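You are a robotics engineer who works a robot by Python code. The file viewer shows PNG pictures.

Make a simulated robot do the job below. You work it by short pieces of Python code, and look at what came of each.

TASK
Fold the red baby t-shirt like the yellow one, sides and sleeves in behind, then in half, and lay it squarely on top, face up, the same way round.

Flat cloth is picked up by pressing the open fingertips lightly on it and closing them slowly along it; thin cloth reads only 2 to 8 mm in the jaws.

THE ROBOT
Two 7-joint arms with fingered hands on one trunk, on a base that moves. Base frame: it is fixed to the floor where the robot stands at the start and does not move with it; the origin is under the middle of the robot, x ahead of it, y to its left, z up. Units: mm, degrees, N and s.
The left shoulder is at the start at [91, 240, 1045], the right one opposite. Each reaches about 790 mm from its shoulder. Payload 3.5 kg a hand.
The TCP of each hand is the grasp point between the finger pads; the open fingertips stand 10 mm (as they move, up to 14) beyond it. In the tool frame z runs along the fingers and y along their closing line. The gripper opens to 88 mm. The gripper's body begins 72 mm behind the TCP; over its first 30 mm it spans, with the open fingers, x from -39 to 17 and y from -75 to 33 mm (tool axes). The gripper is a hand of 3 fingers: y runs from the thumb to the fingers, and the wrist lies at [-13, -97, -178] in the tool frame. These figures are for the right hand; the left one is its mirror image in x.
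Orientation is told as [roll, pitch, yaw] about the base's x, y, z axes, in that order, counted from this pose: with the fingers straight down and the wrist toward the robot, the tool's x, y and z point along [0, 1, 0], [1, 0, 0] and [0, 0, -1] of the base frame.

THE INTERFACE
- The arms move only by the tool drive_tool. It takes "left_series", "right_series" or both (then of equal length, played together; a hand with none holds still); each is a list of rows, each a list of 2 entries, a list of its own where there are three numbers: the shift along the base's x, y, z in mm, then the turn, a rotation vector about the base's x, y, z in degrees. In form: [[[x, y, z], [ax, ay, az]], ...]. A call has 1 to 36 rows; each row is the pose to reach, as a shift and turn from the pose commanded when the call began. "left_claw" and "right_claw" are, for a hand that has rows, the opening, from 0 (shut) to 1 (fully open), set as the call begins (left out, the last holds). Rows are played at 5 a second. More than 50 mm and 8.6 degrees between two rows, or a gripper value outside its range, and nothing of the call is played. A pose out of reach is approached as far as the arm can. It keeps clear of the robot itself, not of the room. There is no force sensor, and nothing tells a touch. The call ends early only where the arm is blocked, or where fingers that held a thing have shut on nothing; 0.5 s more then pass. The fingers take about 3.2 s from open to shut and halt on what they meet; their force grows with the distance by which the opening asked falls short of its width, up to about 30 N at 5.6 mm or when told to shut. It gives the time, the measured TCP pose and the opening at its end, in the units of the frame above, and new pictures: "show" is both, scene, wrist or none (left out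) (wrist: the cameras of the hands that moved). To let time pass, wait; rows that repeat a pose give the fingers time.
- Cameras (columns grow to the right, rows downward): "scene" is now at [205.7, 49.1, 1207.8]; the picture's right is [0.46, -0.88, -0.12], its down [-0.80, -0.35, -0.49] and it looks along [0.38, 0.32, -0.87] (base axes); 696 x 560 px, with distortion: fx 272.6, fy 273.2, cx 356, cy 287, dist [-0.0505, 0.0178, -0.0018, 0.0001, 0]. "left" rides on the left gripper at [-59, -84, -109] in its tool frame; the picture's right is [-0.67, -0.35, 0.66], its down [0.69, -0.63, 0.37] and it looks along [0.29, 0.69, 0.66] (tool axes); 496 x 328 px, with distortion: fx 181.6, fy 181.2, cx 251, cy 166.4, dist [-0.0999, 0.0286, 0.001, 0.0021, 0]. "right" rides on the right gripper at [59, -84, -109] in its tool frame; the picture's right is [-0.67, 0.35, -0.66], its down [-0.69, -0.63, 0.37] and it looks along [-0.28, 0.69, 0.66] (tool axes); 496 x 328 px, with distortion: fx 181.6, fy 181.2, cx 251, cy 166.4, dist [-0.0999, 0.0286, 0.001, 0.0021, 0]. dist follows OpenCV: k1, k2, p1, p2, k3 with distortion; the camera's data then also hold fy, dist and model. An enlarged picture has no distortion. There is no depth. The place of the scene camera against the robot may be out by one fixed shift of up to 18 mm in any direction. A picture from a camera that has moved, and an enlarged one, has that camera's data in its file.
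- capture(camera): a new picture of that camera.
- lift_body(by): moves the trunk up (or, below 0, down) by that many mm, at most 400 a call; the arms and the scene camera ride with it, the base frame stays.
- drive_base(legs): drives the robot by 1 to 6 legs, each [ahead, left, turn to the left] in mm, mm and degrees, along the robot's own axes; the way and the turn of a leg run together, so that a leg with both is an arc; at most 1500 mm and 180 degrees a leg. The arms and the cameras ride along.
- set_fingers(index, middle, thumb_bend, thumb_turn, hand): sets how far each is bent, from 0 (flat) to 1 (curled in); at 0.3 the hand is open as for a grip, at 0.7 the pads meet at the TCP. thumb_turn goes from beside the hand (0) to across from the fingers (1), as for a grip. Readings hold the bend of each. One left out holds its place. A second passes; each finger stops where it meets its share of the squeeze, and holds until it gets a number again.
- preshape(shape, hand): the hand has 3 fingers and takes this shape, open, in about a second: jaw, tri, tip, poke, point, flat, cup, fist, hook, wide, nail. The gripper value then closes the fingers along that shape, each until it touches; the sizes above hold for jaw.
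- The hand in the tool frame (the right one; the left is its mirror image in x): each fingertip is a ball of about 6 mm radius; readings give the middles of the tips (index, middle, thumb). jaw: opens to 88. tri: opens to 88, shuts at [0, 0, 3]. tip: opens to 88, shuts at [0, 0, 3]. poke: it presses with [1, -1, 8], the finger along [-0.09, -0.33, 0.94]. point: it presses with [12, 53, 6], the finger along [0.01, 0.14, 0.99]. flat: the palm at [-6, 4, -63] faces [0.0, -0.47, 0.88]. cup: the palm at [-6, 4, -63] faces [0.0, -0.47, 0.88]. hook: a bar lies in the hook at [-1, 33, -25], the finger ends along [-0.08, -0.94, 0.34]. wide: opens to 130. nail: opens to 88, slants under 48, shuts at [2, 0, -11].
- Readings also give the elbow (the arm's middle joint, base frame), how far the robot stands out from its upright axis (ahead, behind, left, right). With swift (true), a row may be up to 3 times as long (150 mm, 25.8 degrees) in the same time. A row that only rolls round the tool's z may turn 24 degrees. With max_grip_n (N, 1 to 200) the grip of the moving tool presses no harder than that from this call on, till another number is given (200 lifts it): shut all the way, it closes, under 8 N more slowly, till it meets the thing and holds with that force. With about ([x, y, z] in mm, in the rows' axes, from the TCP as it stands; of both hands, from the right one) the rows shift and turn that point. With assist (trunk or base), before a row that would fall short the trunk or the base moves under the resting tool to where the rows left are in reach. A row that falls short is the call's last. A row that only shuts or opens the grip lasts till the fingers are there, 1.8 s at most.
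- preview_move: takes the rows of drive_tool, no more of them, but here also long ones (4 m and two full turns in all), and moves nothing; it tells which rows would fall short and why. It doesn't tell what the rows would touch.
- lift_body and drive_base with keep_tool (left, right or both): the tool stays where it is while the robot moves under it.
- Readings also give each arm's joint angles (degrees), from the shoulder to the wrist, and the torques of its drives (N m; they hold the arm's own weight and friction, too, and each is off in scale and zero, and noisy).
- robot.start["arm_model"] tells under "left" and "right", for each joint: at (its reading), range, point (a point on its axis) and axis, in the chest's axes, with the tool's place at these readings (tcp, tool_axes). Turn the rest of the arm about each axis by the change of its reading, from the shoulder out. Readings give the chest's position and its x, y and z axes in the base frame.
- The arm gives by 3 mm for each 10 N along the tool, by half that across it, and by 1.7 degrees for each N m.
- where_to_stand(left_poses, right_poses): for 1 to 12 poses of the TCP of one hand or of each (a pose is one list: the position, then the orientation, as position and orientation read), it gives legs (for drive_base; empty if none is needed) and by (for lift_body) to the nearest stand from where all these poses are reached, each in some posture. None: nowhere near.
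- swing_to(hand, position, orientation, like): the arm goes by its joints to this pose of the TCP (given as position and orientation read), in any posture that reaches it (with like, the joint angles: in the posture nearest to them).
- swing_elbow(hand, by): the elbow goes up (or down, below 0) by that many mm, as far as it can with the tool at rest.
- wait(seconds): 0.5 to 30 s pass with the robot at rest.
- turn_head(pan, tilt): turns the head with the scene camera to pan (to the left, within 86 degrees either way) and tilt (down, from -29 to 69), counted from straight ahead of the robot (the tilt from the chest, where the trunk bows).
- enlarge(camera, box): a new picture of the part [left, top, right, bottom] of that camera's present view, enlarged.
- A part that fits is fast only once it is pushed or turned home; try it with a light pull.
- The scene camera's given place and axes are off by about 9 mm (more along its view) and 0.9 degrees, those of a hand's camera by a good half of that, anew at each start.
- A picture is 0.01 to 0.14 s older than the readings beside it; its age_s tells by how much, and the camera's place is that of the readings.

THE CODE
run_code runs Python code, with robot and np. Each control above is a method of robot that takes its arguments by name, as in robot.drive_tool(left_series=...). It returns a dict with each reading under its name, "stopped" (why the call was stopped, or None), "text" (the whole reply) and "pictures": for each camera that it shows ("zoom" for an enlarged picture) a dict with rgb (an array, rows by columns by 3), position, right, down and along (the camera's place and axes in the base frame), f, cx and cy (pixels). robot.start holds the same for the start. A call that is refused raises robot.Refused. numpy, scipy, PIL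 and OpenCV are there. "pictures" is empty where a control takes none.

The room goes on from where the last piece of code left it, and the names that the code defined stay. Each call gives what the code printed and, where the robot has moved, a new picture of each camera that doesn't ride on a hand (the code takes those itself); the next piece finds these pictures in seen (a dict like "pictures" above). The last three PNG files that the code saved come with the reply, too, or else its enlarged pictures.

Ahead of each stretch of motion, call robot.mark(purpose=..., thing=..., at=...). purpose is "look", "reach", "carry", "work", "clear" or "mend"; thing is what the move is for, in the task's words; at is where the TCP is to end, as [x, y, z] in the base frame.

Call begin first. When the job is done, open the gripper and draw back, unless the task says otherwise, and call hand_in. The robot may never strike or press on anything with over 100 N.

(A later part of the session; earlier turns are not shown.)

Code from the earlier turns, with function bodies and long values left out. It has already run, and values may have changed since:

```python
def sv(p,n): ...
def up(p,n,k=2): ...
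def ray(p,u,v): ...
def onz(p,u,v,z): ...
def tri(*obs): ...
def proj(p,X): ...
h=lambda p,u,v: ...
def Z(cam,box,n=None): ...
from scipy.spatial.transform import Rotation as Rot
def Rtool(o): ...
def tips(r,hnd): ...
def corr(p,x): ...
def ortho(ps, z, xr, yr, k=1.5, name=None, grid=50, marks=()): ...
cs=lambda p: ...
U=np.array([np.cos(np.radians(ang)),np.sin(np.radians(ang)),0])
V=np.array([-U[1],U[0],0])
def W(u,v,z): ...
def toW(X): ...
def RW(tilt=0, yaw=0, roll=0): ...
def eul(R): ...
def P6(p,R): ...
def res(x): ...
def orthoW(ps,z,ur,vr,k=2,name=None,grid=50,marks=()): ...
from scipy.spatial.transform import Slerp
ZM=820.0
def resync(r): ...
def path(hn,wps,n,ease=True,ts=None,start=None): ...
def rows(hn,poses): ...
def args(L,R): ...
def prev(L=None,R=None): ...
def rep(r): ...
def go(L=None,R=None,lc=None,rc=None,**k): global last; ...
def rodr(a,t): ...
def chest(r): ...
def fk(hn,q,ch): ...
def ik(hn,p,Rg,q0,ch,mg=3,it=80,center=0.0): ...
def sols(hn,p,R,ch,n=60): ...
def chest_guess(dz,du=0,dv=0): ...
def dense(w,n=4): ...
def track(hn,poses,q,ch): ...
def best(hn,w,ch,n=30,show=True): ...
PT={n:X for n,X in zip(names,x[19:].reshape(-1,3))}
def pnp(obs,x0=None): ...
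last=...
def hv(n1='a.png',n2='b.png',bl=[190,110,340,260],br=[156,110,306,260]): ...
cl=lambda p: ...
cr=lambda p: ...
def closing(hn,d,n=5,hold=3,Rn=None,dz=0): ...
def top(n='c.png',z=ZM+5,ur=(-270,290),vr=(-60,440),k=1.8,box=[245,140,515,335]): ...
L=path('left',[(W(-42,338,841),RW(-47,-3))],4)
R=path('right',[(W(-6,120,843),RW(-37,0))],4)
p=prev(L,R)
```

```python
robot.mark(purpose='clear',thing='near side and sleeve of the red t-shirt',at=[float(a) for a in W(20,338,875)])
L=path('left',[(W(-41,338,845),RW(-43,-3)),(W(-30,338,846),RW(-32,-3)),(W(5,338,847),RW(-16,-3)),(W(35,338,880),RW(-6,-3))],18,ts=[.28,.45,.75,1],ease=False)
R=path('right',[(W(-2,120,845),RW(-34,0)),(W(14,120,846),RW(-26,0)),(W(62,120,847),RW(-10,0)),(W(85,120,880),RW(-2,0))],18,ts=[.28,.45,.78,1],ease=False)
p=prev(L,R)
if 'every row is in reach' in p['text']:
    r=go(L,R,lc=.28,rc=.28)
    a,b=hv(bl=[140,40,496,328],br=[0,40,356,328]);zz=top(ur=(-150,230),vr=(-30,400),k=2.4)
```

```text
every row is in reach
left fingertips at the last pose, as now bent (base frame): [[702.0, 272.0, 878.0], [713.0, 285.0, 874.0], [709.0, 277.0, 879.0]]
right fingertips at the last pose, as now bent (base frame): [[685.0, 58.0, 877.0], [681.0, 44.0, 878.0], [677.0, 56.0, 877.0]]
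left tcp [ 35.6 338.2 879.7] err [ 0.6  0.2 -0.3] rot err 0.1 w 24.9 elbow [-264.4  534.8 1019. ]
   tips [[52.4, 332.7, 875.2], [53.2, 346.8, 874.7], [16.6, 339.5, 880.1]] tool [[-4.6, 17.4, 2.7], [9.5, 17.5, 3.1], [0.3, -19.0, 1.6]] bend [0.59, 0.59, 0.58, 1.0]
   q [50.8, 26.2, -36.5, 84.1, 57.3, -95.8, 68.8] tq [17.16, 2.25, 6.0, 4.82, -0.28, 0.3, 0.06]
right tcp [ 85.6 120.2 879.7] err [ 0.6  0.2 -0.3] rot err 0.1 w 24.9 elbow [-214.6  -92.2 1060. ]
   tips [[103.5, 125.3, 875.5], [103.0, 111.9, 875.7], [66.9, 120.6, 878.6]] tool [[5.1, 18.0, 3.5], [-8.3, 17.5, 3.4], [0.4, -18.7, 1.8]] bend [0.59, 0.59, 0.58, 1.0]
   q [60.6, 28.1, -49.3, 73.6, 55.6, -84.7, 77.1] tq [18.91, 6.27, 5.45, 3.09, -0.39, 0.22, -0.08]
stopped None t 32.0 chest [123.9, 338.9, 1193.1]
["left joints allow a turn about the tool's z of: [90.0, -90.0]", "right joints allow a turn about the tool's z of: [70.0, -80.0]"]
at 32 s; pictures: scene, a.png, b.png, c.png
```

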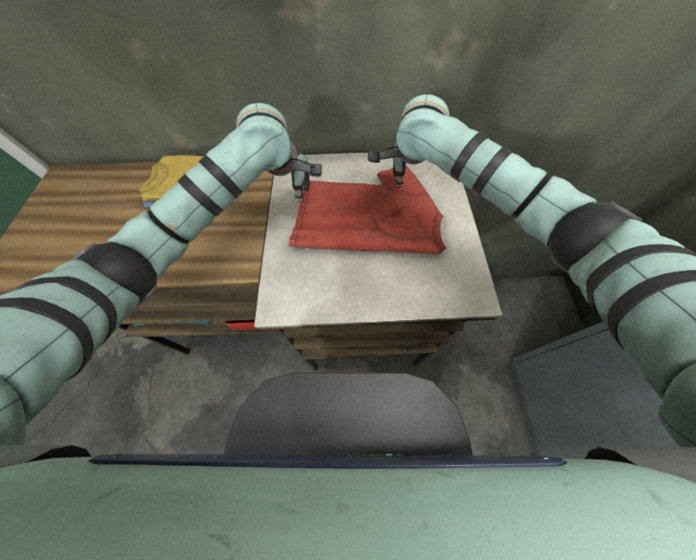

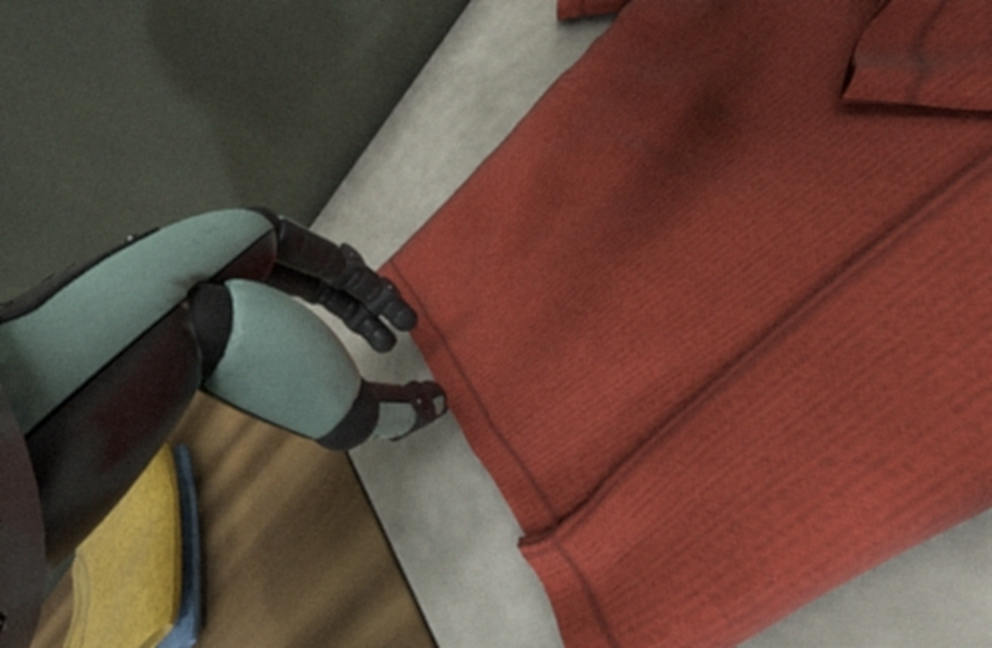

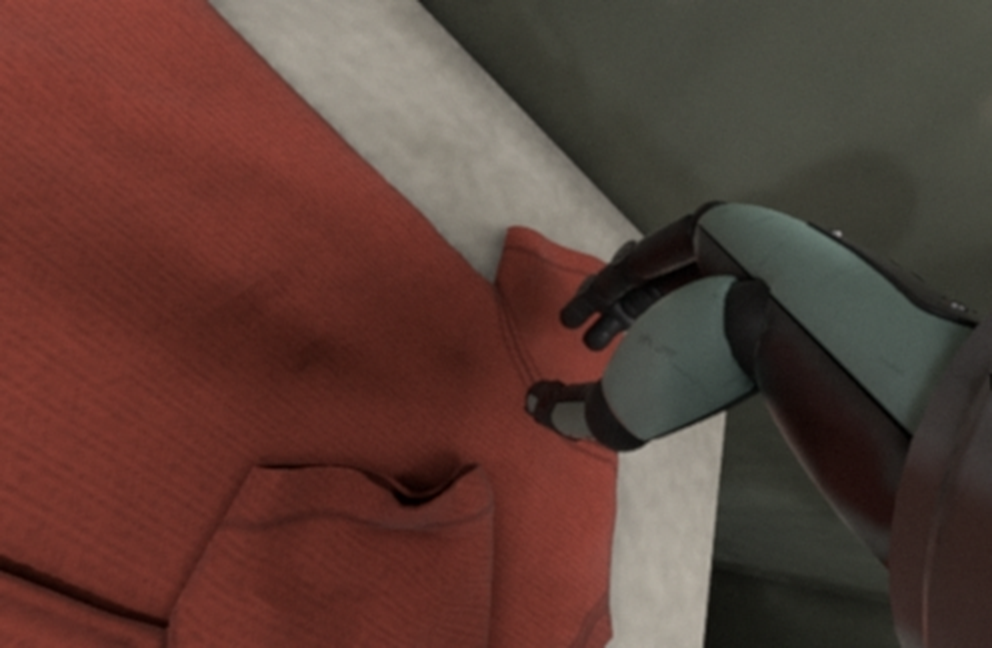

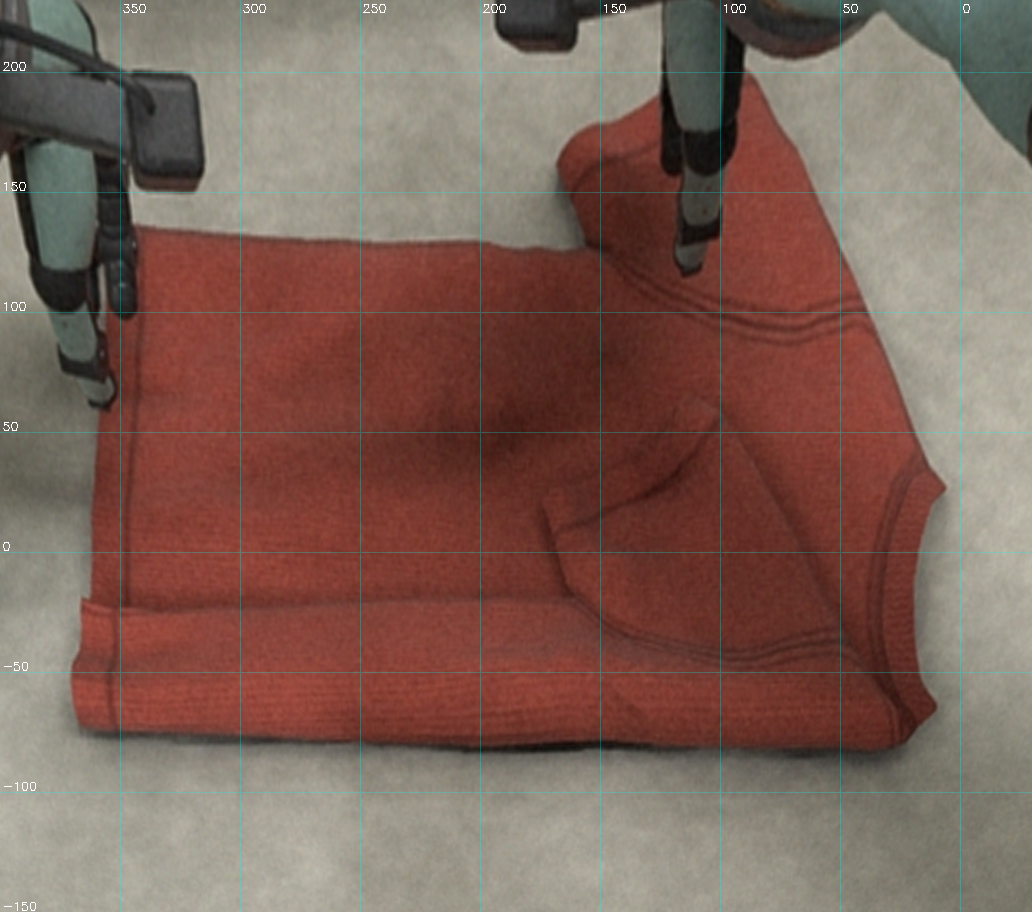

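```python
Lc=robot.capture(camera='left')['pictures']['left']; Rc=robot.capture(camera='right')['pictures']['right']
orthoW([cl(Lc),cl(a)],825,(-100,230),(100,420),2.5,'a.png');orthoW([cr(Rc),cr(b)],827,(-60,260),(0,300),2.5,'b.png')
chA=chest_guess(0);chB=chest(last)
def chest_at(f,du=0,dv=0):
    sl=Slerp([0,1],Rot.from_matrix([chA[1],chB[1]]))
    return chA[0]*(1-f)+chB[0]*f+du*U+dv*V,sl(f).as_matrix()
B={'left':[(W(120,335,829),RW(0,5)),(W(73,335,865),RW(18)),(W(30,335,843),RW(38))],'right':[(W(175,122,829),RW(0,10)),(W(68,122,910),RW(18)),(W(-30,122,845),RW(38))]}
C={'left':[(W(50,45,829),RW(0,-85)),(W(55,185,960),RW(0,-85,-15)),(W(58,325,850),RW(0,-85,-38))],'right':[(W(-68,38,829),RW(0,85)),(W(-64,185,960),RW(0,85,-20)),(W(-61,330,850),RW(0,85,-45))]}
for f in(0,.25,.5):
    for nm,Tk in(('B',B),('C',C)):
        print(f,nm)
        for hn in Tk:best(hn,Tk[hn],chest_at(f),25)
```

```text
0 B
    left mg 22 [  63.   10.   -9.   82.   40. -112.   64.] [ 36.  25. -30. 122.   5. -83.  71.] elb z 792.0 867.0
    right mg 11 [ 71.   2.  10.  66.  28. -98.  32.] [ 25.  14. -32. 133.  -5. -90.  66.] elb z 756.0 894.0
0 C
    left mg 26 [110.   3. -94.  32. -60.  61. 113.] [ 76.  52. -64.  66. -40.  68.  72.] elb z 985.0 1113.0
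    left mg 24 [104.   3. -75.  31. 132. -67. -28.] [ 60.  34. -18.  65. 140. -91. -43.] elb z 891.0 1038.0
    right mg 25 [  45.   54.  -18.  113.  119. -100.   -4.] [ 109.    2.  -76.   54.  125. -116.   28.] elb z 904.0 1078.0
    right mg 26 [ 64.  76. -50. 114. -93.  67. 124.] [ 117.    3.  -90.   54. -112.  104.  136.] elb z 1020.0 1115.0
0.25 B
    left mg 27 [ 91.  42. -83.  78.  73. -71.  92.] [ 63.  49. -71. 117.  13. -92. 120.] elb z 967.0 1073.0
    left mg 5 [ 60.  -8.  13.  76. 131. 100. 158.] [ 20. -18.  -3. 115. 147.  53. 164.] elb z 800.0 892.0
    right mg 17 [ 69.  -1.  15.  59.  19. -88.  25.] [ 19.  12. -31. 127. -12. -79.  64.] elb z 787.0 930.0
    right mg 3 [ 69.  -2.  15.  59. 147.  88. 153.] [  6. -20. -15. 126. 136.  54. 169.] elb z 796.0 930.0
    right mg 3 [ 85. -19.  68.  59. 118.  75. 134.] [  6. -20. -15. 126. 136.  54. 169.] elb z 796.0 983.0
0.25 C
    left none
    right mg 22 [  38.   42.  -11.  108. -138.  111.  102.] [ 107.   -1.  -85.   48. -122.  106.  133.] elb z 888.0 1095.0
    right mg 22 [ 92.  77. -96. 110. 133. -42. -42.] [ 109.   -1.  -88.   48.  128. -103.   18.] elb z 1096.0 1201.0
0.5 B
    left mg 35 [ 58.  12. -19.  69.  36. -92.  60.] [ 29.  23. -34. 109.  -8. -67.  75.] elb z 858.0 940.0
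    left mg 4 [ 58. -12.  20.  69. 132.  88. 160.] [ 16. -19.  -1. 108. 151.  44. 165.] elb z 837.0 930.0
    right mg 24 [ 67.   5.   2.  49.  26. -78.  29.] [ 17.  14. -33. 120. -17. -72.  69.] elb z 825.0 973.0
0.5 C
    left none
    right mg 17 [  90.   71. -103.  104.  137.  -36.  -51.] [ 103.   -6.  -90.   38.  125. -100.   11.] elb z 1106.0 1231.0
    right mg 16 [  35.   39.  -14.  103. -139.  107.  100.] [ 102.   -7.  -86.   38. -122.  102.  129.] elb z 915.0 1109.0
at 32 s; pictures: a.png, b.png
```

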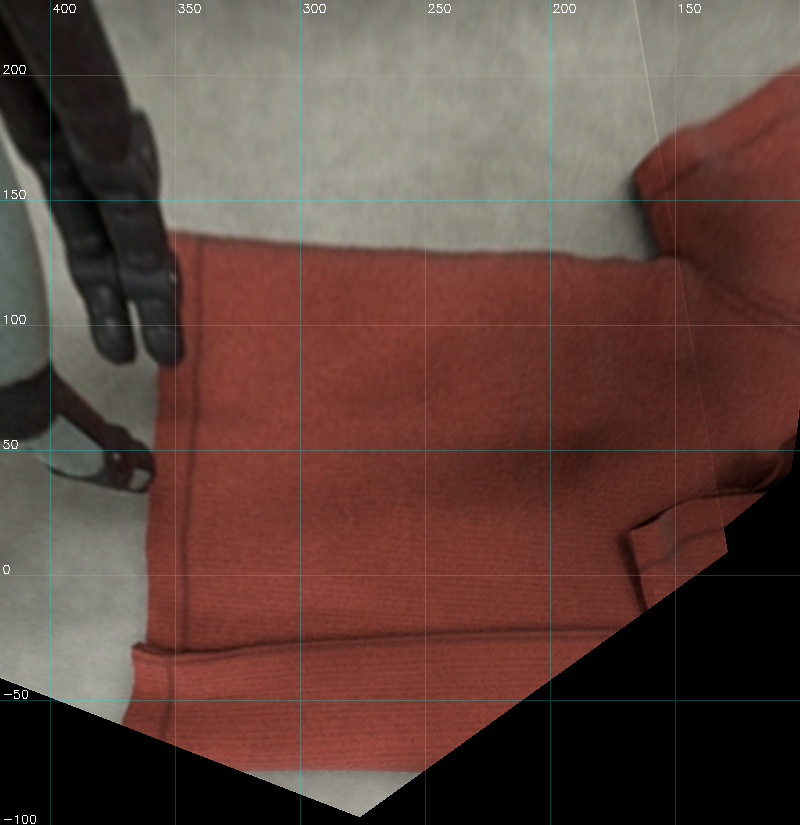

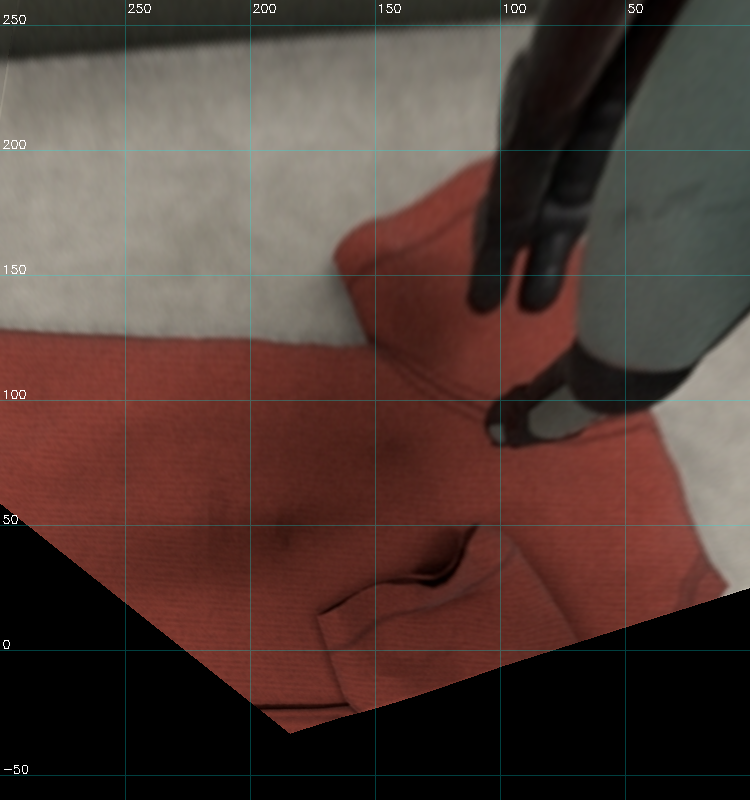

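```python
robot.mark(purpose='reach',thing='far hem corner and cuff of the red t-shirt',at=[float(a) for a in W(128,334,830)])
r=robot.lift_body(by=-110,keep_tool='both');last=r;rep(r);resync(r)
L=path('left',[(W(110,335,866),RW(-2,0)),(W(128,334,843),RW(-2,0))],7)
R=path('right',[(W(160,119,868),RW(-2,9)),(W(179,118,845),RW(-2,13))],7)
p=prev(L,R)
if 'every row is in reach' in p['text']:
    r=go(L,R,lc=.31,rc=.35)
    a,b=hv()
```

```text
left tcp [ 35.1 337.8 881. ] err [ 0.1 -0.2  1. ] rot err 0.1 w 24.9 elbow [-205.1  546.7  927. ]
   tips [[51.9, 332.3, 876.5], [52.7, 346.4, 876.0], [16.1, 339.2, 881.4]] tool [[-4.6, 17.4, 2.7], [9.5, 17.5, 3.1], [0.3, -19.0, 1.6]] bend [0.59, 0.59, 0.58, 1.0]
   q [63.1, 31.5, -27.6, 102.4, 79.7, -127.4, 88.8] tq [16.64, 2.14, 5.88, 3.28, -0.36, 0.17, 0.08]
right tcp [ 85.2 119.7 881.3] err [ 0.2 -0.3  1.3] rot err 0.1 w 24.9 elbow [-164.1 -116.   971. ]
   tips [[103.1, 124.7, 877.2], [102.6, 111.3, 877.3], [66.4, 120.0, 880.2]] tool [[5.1, 18.0, 3.5], [-8.3, 17.5, 3.4], [0.4, -18.7, 1.8]] bend [0.59, 0.59, 0.58, 1.0]
   q [71.6, 36.5, -39.7, 94.0, 73.8, -112.9, 91.4] tq [18.17, 5.95, 5.83, 2.46, -0.46, 0.17, -0.11]
stopped None t 34.3 chest [163.6, 326.5, 1077.1]
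every row is in reach
left fingertips at the last pose, as now bent (base frame): [[809.0, 231.0, 838.0], [814.0, 244.0, 838.0], [776.0, 248.0, 841.0]]
right fingertips at the last pose, as now bent (base frame): [[790.0, 24.0, 840.0], [788.0, 10.0, 840.0], [753.0, 23.0, 842.0]]
left tcp [128.3 334.3 841.7] err [ 0.3  0.3 -1.3] rot err 0.2 w 27.6 elbow [-186.4  510.9  940. ]
   tips [[148.0, 329.3, 837.8], [147.8, 342.8, 836.9], [108.9, 334.3, 840.1]] tool [[-5.0, 19.9, 3.1], [8.5, 19.7, 4.1], [0.0, -19.3, 2.3]] bend [0.57, 0.57, 0.57, 1.0]
   q [68.6, 25.9, -30.7, 77.4, 59.1, -101.4, 69.7] tq [18.9, 2.83, 5.81, 4.52, -0.24, 0.2, 0.05]
right tcp [179.2 118.3 844. ] err [ 0.2  0.3 -1. ] rot err 0.3 w 30.0 elbow [-148.7  -71.6  983. ]
   tips [[197.4, 127.6, 840.7], [201.4, 115.0, 840.8], [158.4, 113.4, 842.7]] tool [[4.9, 19.9, 2.7], [-8.3, 20.9, 2.5], [-0.1, -21.4, 1.9]] bend [0.56, 0.56, 0.57, 1.0]
   q [77.1, 29.2, -38.8, 61.7, 66.5, -82.8, 50.2] tq [20.18, 7.55, 4.95, 3.13, -0.24, 0.29, -0.08]
stopped None t 36.4 chest [163.9, 326.4, 1077.1]
["left joints allow a turn about the tool's z of: [80.0, -80.0]", "right joints allow a turn about the tool's z of: [60.0, -50.0]"]
at 36 s; pictures: scene, a.png, b.png
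```

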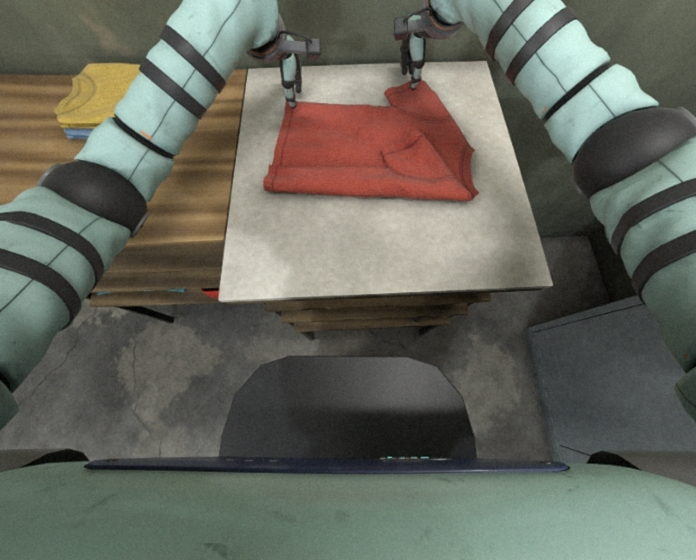

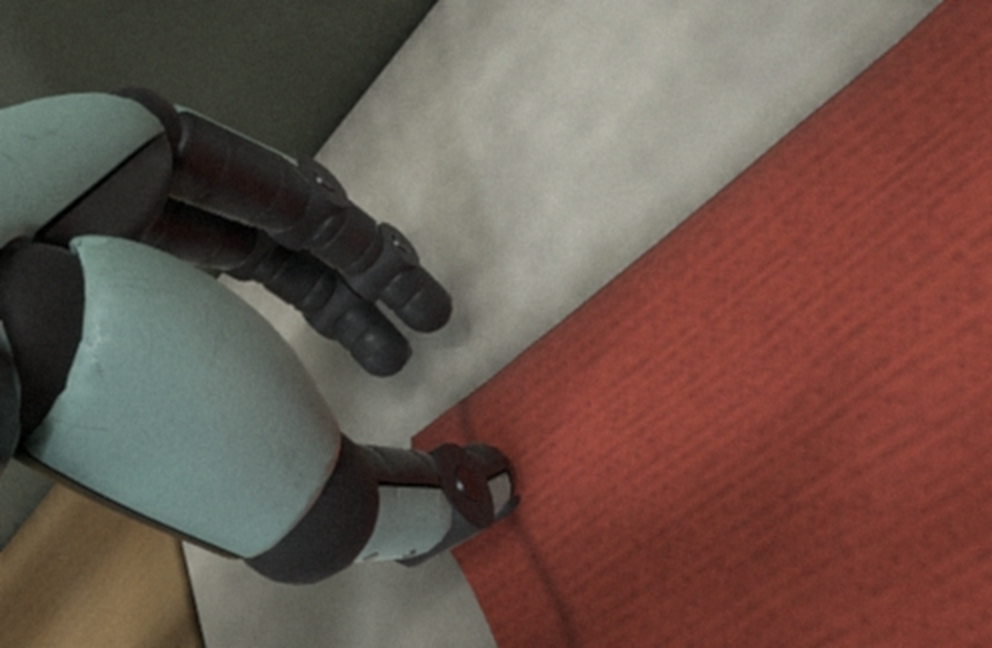

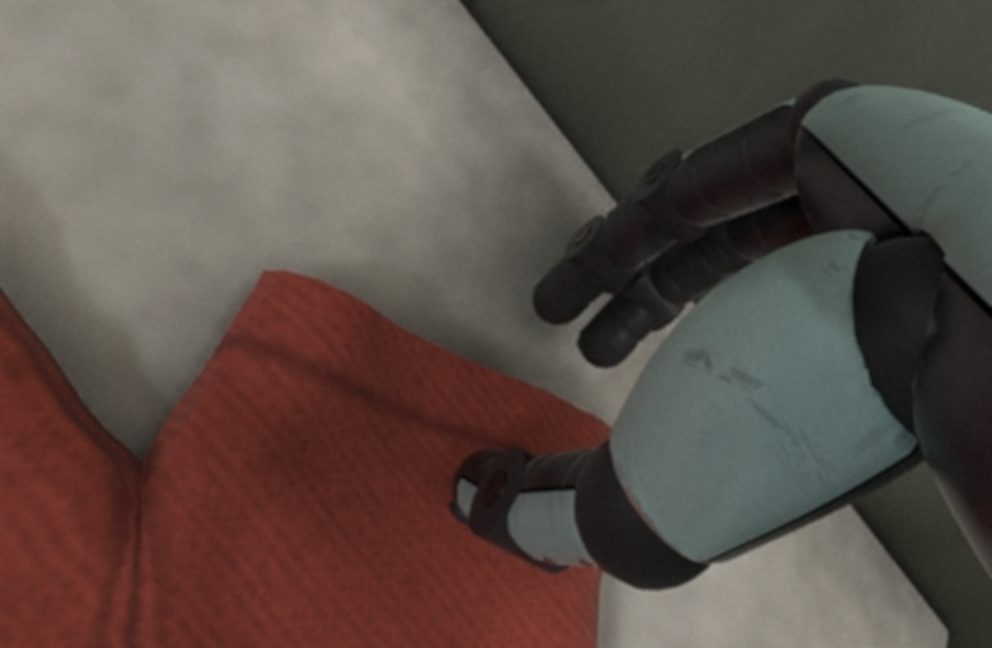

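```python
def pw(p,u,v,z,k=2): return toW(onz(p,(u+.5)/k-.5,(v+.5)/k-.5,z)).round(1)
for z in(823,827):print(z,pw(cl(a),411,437,z),pw(cl(a),465,398,z),pw(cl(a),560,322,z),pw(cl(a),940,2,z))
for z in(823,827,831):print(z,pw(cr(b),263,271,z),pw(cr(b),400,325,z),pw(cr(b),500,374,z),pw(cr(b),605,427,z))
print(proj(cl(a),tips(last,'left'))*2,proj(cr(b),tips(last,'right'))*2)
sc=robot.capture(camera='scene')['pictures']['scene']
zz=Z('scene',[205,50,565,315],'c.png')
for n in('mFL','mFR','mNL','mNR'):print(n,proj(cs(zz),PT[n]))
```

```text
823 [137.7 356.4 823. ] [135.6 339.6 823. ] [133.5 312.1 823. ] [129.5 224.8 823. ]
827 [135.  353.8 827. ] [132.9 337.6 827. ] [130.9 310.9 827. ] [127.  226.3 827. ]
823 [159.7 167.8 823. ] [175.7 144.1 823. ] [188.2 121.9 823. ] [203.2  94.3 823. ]
827 [157.7 167.4 827. ] [173.3 144.4 827. ] [185.4 122.8 827. ] [200.   96.1 827. ]
831 [155.8 167.  831. ] [170.9 144.7 831. ] [182.6 123.8 831. ] [196.7  97.9 831. ]
[[431.3 307.3]
 [393.2 350.2]
 [486.3 477.1]] [[556.5 307.2]
 [600.1 343.6]
 [490.2 488.2]]
mFL [[85.8 65.1]]
mFR [[542.4  49.5]]
mNL [[ 32.7 505.8]]
mNR [[667.  478.2]]
at 36 s; pictures: c.png
```

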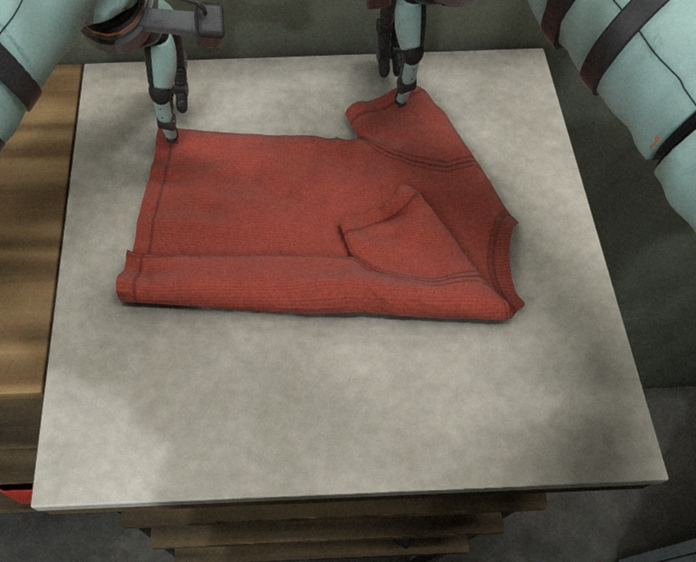

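```python
L=path('left',[(W(124,335,830),RW(-2,0))],3);R=path('right',[(W(177,117,829.7),RW(-2,13))],3)
r=go(L,R)
robot.mark(purpose='work',thing='pinch far hem corner and cuff of the red t-shirt',at=[float(a) for a in W(112,335,830)])
r=go(closing('left',-12,Rn=RW(0,0)),closing('right',-13,Rn=RW(0,13)),lc=0,rc=0,max_grip_n=12)
a,b=hv()
```

```text
left tcp [124.3 334.9 830.9] err [ 0.3 -0.1  0.9] rot err 0.1 w 28.1 elbow [-190.5  513.7  933. ]
   tips [[144.1, 329.9, 827.1], [144.6, 343.4, 827.6], [105.0, 334.9, 829.2]] tool [[-5.0, 19.9, 3.1], [8.5, 20.4, 2.6], [0.0, -19.3, 2.3]] bend [0.57, 0.57, 0.57, 1.0]
   q [67.1, 26.0, -31.2, 78.2, 57.8, -99.9, 69.6] tq [16.16, 1.77, 3.91, 2.67, 0.14, -0.12, 0.06]
right tcp [177.2 117.3 829.7] err [0.2 0.3 0. ] rot err 0.2 w 30.2 elbow [-150.9  -71.3  977. ]
   tips [[195.4, 126.5, 826.4], [199.3, 113.9, 826.4], [156.3, 112.4, 828.5]] tool [[4.9, 19.9, 2.7], [-8.3, 20.9, 2.5], [-0.1, -21.4, 1.9]] bend [0.56, 0.56, 0.57, 1.0]
   q [75.9, 28.8, -39.2, 61.0, 65.5, -81.0, 49.4] tq [18.27, 5.69, 3.59, 2.23, 0.09, 0.0, -0.16]
stopped None t 37.5 chest [162.8, 326.6, 1077.3]
["left joints allow a turn about the tool's z of: [80.0, -80.0]", "right joints allow a turn about the tool's z of: [60.0, -50.0]"]
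left tcp [112.1 335.1 831.8] err [0.1 0.1 1.8] rot err 0.1 w 0.0 elbow [-198.5  521.5  924. ]
   tips [[113.2, 325.8, 828.9], [112.8, 344.6, 827.5], [103.0, 333.9, 828.3]] tool [[-9.3, 1.1, 2.9], [9.5, 0.7, 4.3], [-1.2, -9.1, 3.5]] bend [0.69, 0.71, 0.7, 1.0]
   q [64.7, 26.9, -31.2, 83.4, 56.7, -101.1, 71.9] tq [13.33, 1.56, 2.67, 2.19, 0.48, -0.17, 0.05]
right tcp [163.5 115.2 830.6] err [-0.8  1.1  0.9] rot err 0.3 w 0.0 elbow [-158.6  -88.8  966. ]
   tips [[163.9, 118.7, 827.5], [166.3, 105.5, 826.9], [156.0, 111.2, 828.0]] tool [[3.3, 1.2, 3.1], [-10.1, 0.5, 3.6], [-2.2, -8.2, 2.6]] bend [0.7, 0.71, 0.7, 1.0]
   q [72.8, 31.2, -39.2, 68.8, 63.8, -82.2, 53.3] tq [16.31, 6.3, 3.79, 1.74, -0.34, -0.04, -0.12]
stopped None t 39.5 chest [161.9, 327.2, 1077.3]
["left joints allow a turn about the tool's z of: [90.0, -90.0]", "right joints allow a turn about the tool's z of: [70.0, -60.0]"]
at 40 s; pictures: scene, a.png, b.png
```

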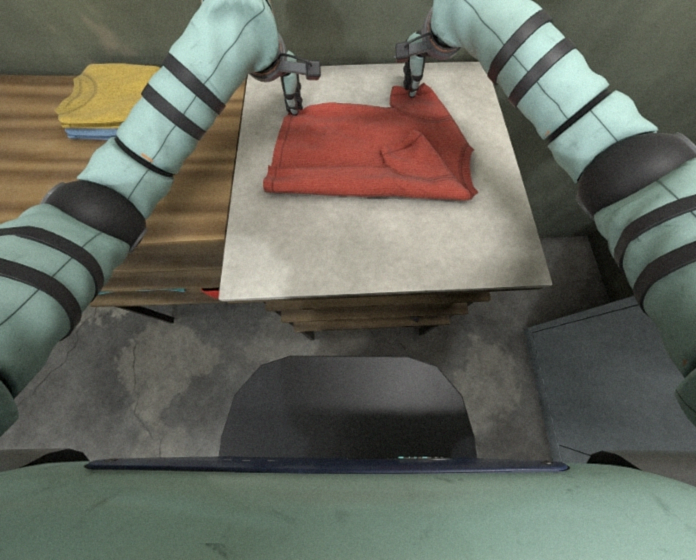

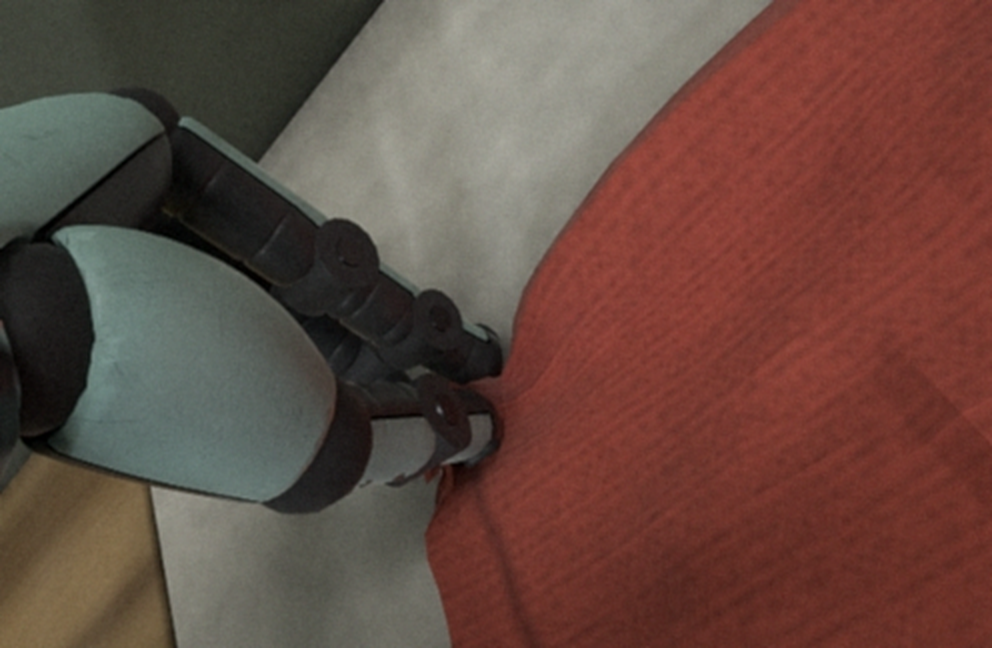

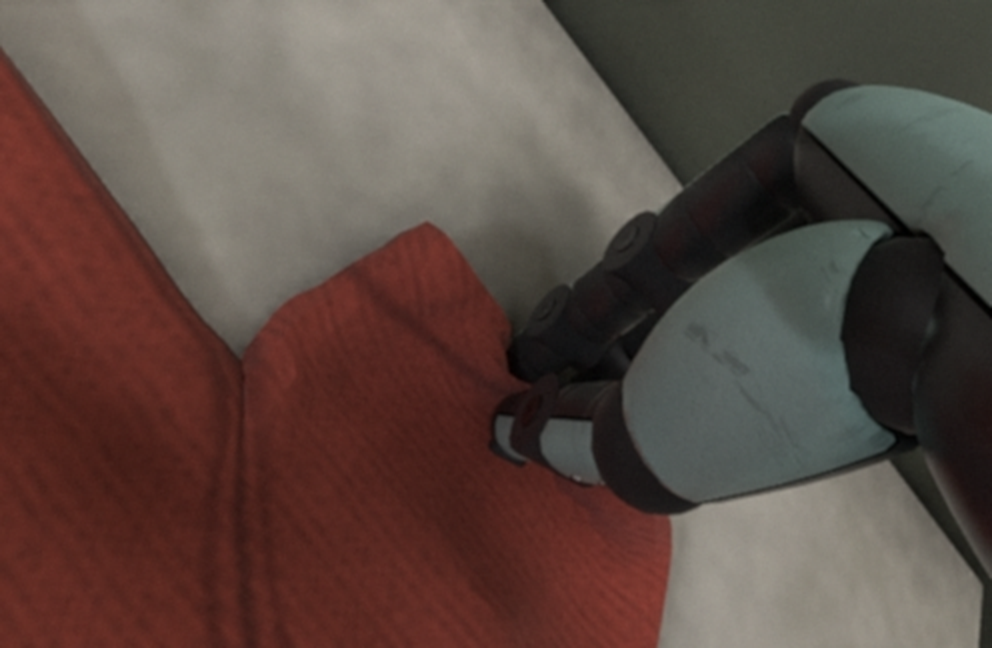

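```python
robot.mark(purpose='work',thing='fold far side and sleeve of the red t-shirt',at=[float(a) for a in W(36,336,843)])
L=path('left',[(W(109,335,846),RW(3,0)),(W(97,335,858),RW(9,0))],7)
R=path('right',[(W(156,116,858),RW(3,11)),(W(130,117,885),RW(9,8))],7)
r=go(L,R)
box=[205,50,565,315]
a,b=hv(bl=[160,80,400,280],br=[96,80,336,280]);zz=Z('scene',box,'c.png')
```

```text
left tcp [ 96.6 335.  856.5] err [-0.4  0.  -1.5] rot err 0.1 w 0.0 elbow [-213.5  540.6  910. ]
   tips [[98.0, 325.8, 853.5], [94.3, 344.4, 853.6], [88.4, 334.2, 852.3]] tool [[-9.2, 0.9, 3.2], [9.4, -2.7, 2.5], [-0.8, -8.8, 2.9]] bend [0.69, 0.72, 0.7, 1.0]
   q [60.3, 29.5, -31.1, 96.5, 50.4, -101.7, 76.6] tq [17.68, 2.42, 6.41, 3.8, -0.34, 0.18, 0.07]
right tcp [129.8 116.8 884. ] err [-0.2 -0.2 -1. ] rot err 0.2 w 0.0 elbow [-170.4 -119.3  960. ]
   tips [[130.1, 124.5, 881.0], [131.9, 106.8, 881.3], [123.8, 115.9, 880.5]] tool [[7.6, 0.8, 3.0], [-10.2, 0.2, 3.0], [0.0, -6.6, 2.5]] bend [0.71, 0.71, 0.7, 1.0]
   q [69.0, 36.2, -37.7, 90.8, 58.0, -93.9, 72.7] tq [19.17, 5.98, 5.83, 2.45, -0.29, 0.22, -0.11]
stopped None t 41.7 chest [163.5, 326.4, 1077.1]
["left joints allow a turn about the tool's z of: [130.0, -100.0]", "right joints allow a turn about the tool's z of: [100.0, -100.0]"]
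at 42 s; pictures: scene, a.png, b.png, c.png
```

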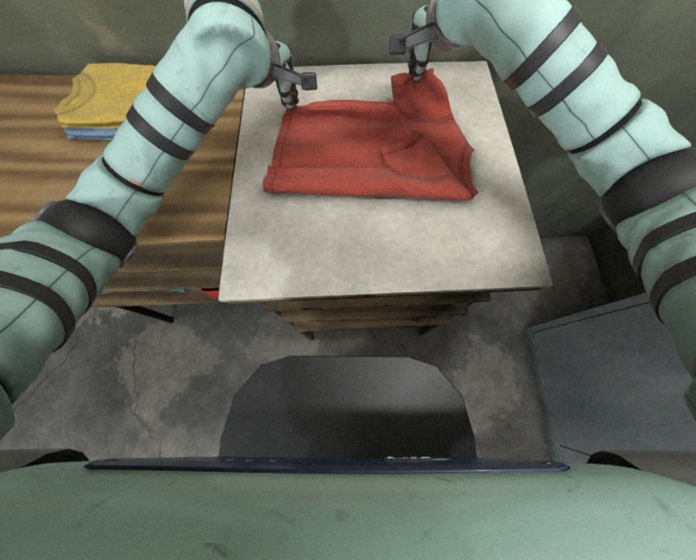

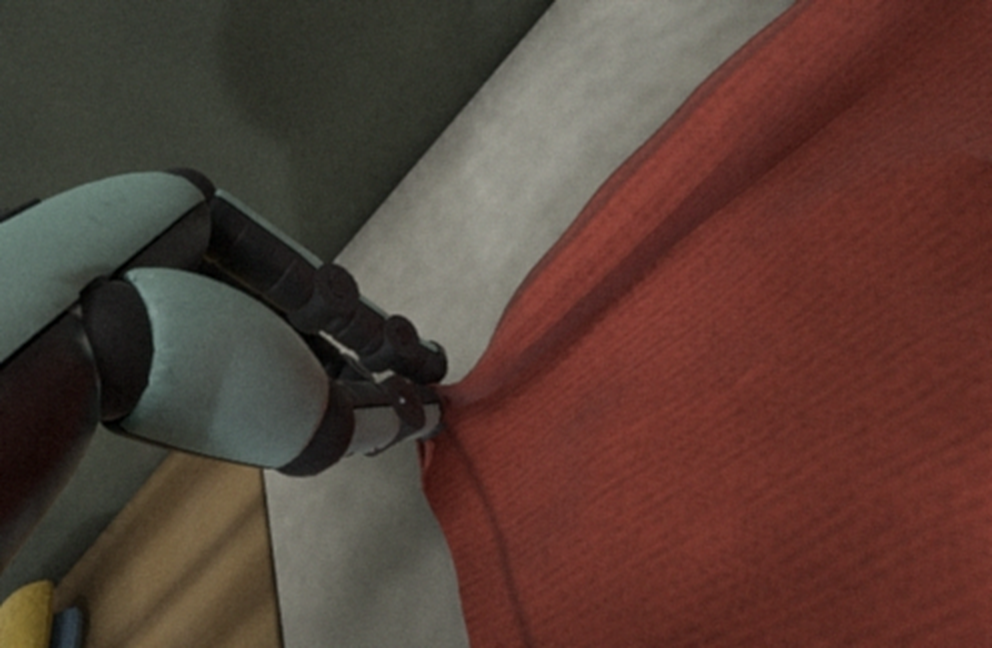

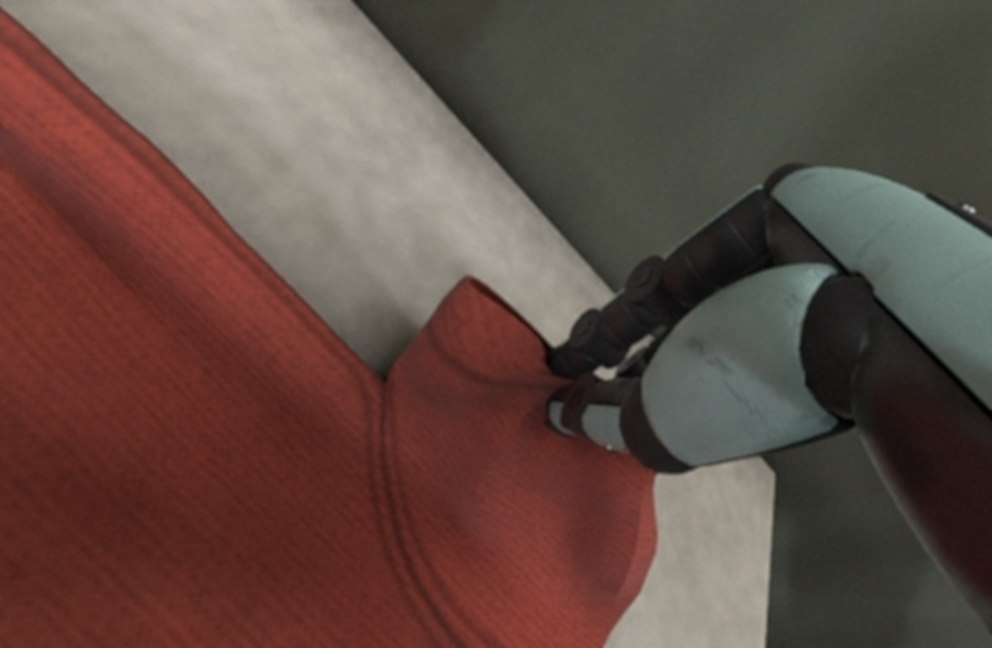

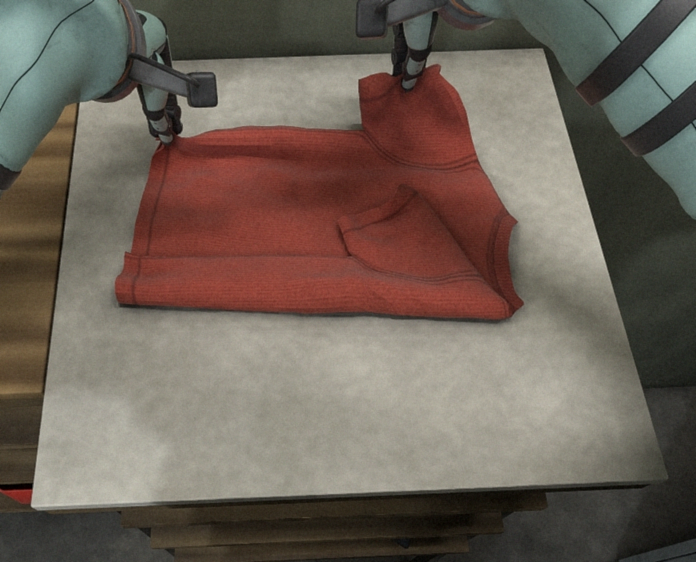

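```python
L=path('left',[(W(75,338,865),RW(18,0)),(W(52,339,860),RW(29,0)),(W(38,339,846),RW(38,0))],16,ts=[.33,.68,1])
R=path('right',[(W(68,116,903),RW(18,2)),(W(10,116,882),RW(29,-5)),(W(-14,116,853),RW(38,-10))],16,ts=[.33,.68,1])
p=prev(L,R)
if 'every row is in reach' in p['text']:
    r=go(L,R)
    a,b=hv(bl=[140,40,420,280],br=[76,40,356,280]);zz=top(z=828,ur=(-150,230),vr=(-30,400),k=2.4,box=box)
```

```text
every row is in reach
left fingertips at the last pose, as now bent (base frame): [[710.0, 266.0, 843.0], [713.0, 285.0, 841.0], [706.0, 276.0, 838.0]]
right fingertips at the last pose, as now bent (base frame): [[594.0, 87.0, 851.0], [585.0, 72.0, 848.0], [585.0, 84.0, 845.0]]
left tcp [ 38.1 339.1 844.8] err [ 0.1  0.1 -1.2] rot err 0.1 w 0.0 elbow [-294.   590.1  857. ]
   tips [[40.8, 329.9, 842.8], [37.5, 348.5, 841.2], [32.9, 338.3, 837.1]] tool [[-9.2, 0.9, 3.2], [9.4, -2.7, 2.5], [-0.8, -8.8, 2.9]] bend [0.7, 0.72, 0.7, 1.0]
   q [41.7, 36.1, -41.6, 118.5, 6.0, -84.0, 88.3] tq [11.69, 1.78, 5.72, 5.1, -0.54, -0.03, 0.08]
right tcp [-14.5 116.7 851.5] err [-0.5  0.7 -1.5] rot err 0.4 w 0.0 elbow [-258.3 -152.7  864. ]
   tips [[-11.0, 124.1, 850.4], [-13.9, 106.7, 848.2], [-18.4, 117.1, 845.1]] tool [[7.6, 0.8, 3.0], [-10.2, 0.2, 3.0], [-0.9, -7.0, 2.7]] bend [0.71, 0.71, 0.7, 1.0]
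   q [45.3, 36.4, -53.4, 128.0, 12.9, -115.5, 117.2] tq [11.34, 4.92, 4.47, 3.25, -0.76, -0.02, -0.05]
stopped None t 45.4 chest [162.6, 326.9, 1076.9]
["left joints allow a turn about the tool's z of: [240.0, -70.0]", "right joints allow a turn about the tool's z of: [70.0, -130.0]"]
at 46 s; pictures: scene, a.png, b.png, c.png
```

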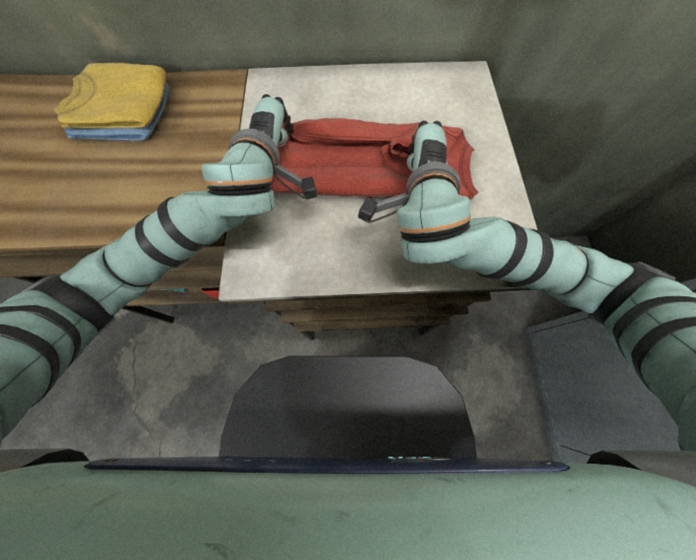

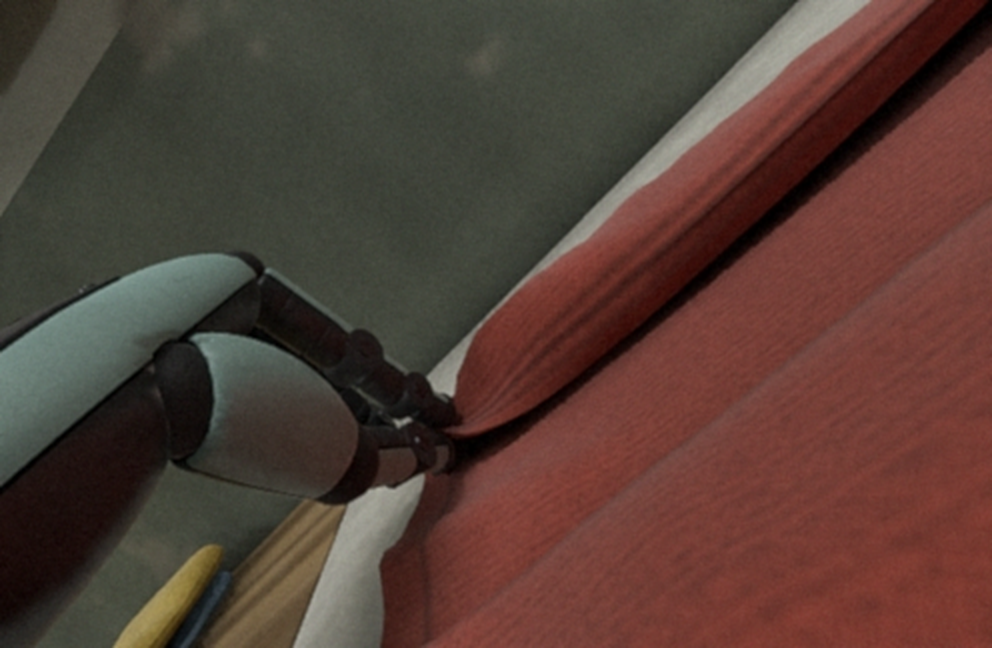

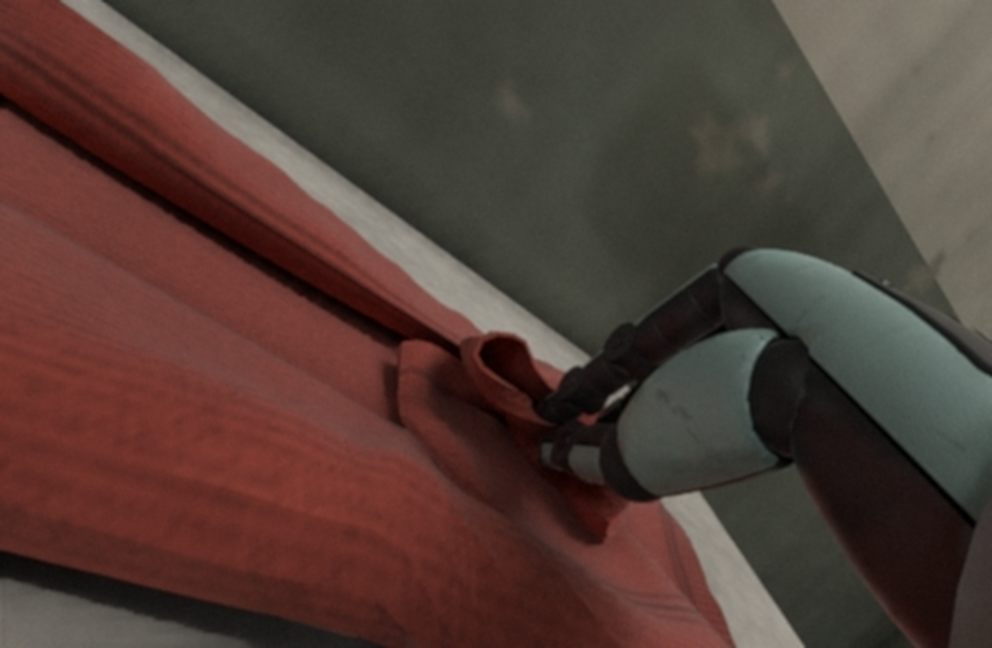

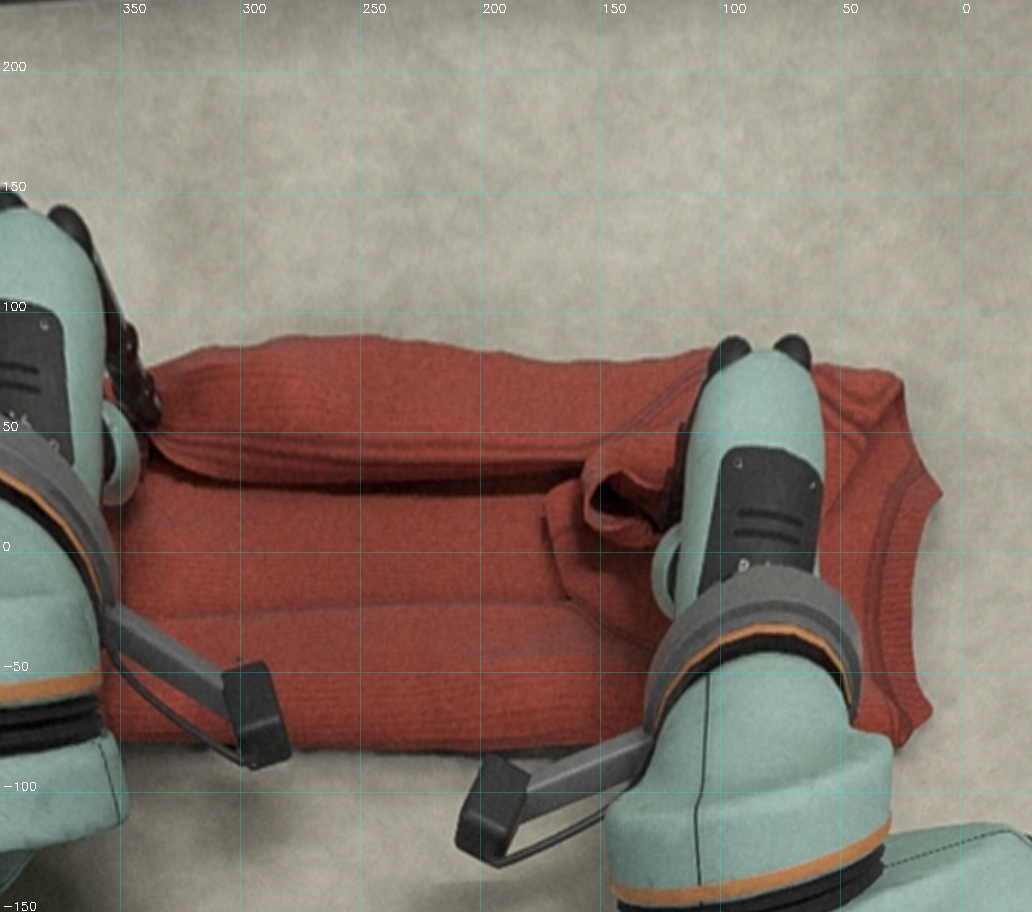

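```python
L=path('left',[(W(30,339,845),RW(36,0))],3)
R=path('right',[(W(-24,117,853),RW(34,-12))],3)
r=go(L,R)
a,b=hv(bl=[140,40,420,280],br=[76,40,356,280]);zz=top(z=835,ur=(-150,230),vr=(-30,400),k=2.4,box=box)
```

```text
left tcp [ 29.7 339.1 843.3] err [-0.3  0.1 -1.7] rot err 0.1 w 0.0 elbow [-297.2  590.1  854. ]
   tips [[32.3, 329.9, 841.2], [29.0, 348.5, 839.7], [24.3, 338.3, 835.8]] tool [[-9.2, 0.9, 3.2], [9.4, -2.7, 2.5], [-0.8, -8.8, 2.9]] bend [0.7, 0.72, 0.7, 1.0]
   q [41.0, 35.7, -40.9, 120.1, 8.5, -86.2, 87.4] tq [11.96, 1.79, 5.77, 4.67, -0.48, 0.02, 0.07]
right tcp [-24.3 117.6 851.5] err [-0.3  0.6 -1.5] rot err 0.2 w 0.0 elbow [-264.7 -140.1  851. ]
   tips [[-20.7, 124.9, 850.3], [-24.2, 107.6, 847.9], [-28.6, 118.2, 845.3]] tool [[7.6, 0.8, 3.0], [-10.2, 0.2, 3.0], [-0.9, -7.0, 2.7]] bend [0.71, 0.71, 0.7, 1.0]
   q [43.3, 32.9, -49.6, 129.3, 17.5, -120.4, 115.9] tq [11.2, 3.03, 4.49, 3.1, -0.6, -0.07, -0.07]
stopped None t 47.2 chest [162.5, 327.0, 1076.9]
["left joints allow a turn about the tool's z of: [90.0, -70.0]", "right joints allow a turn about the tool's z of: [60.0, -120.0]"]
at 47 s; pictures: scene, a.png, b.png, c.png
```

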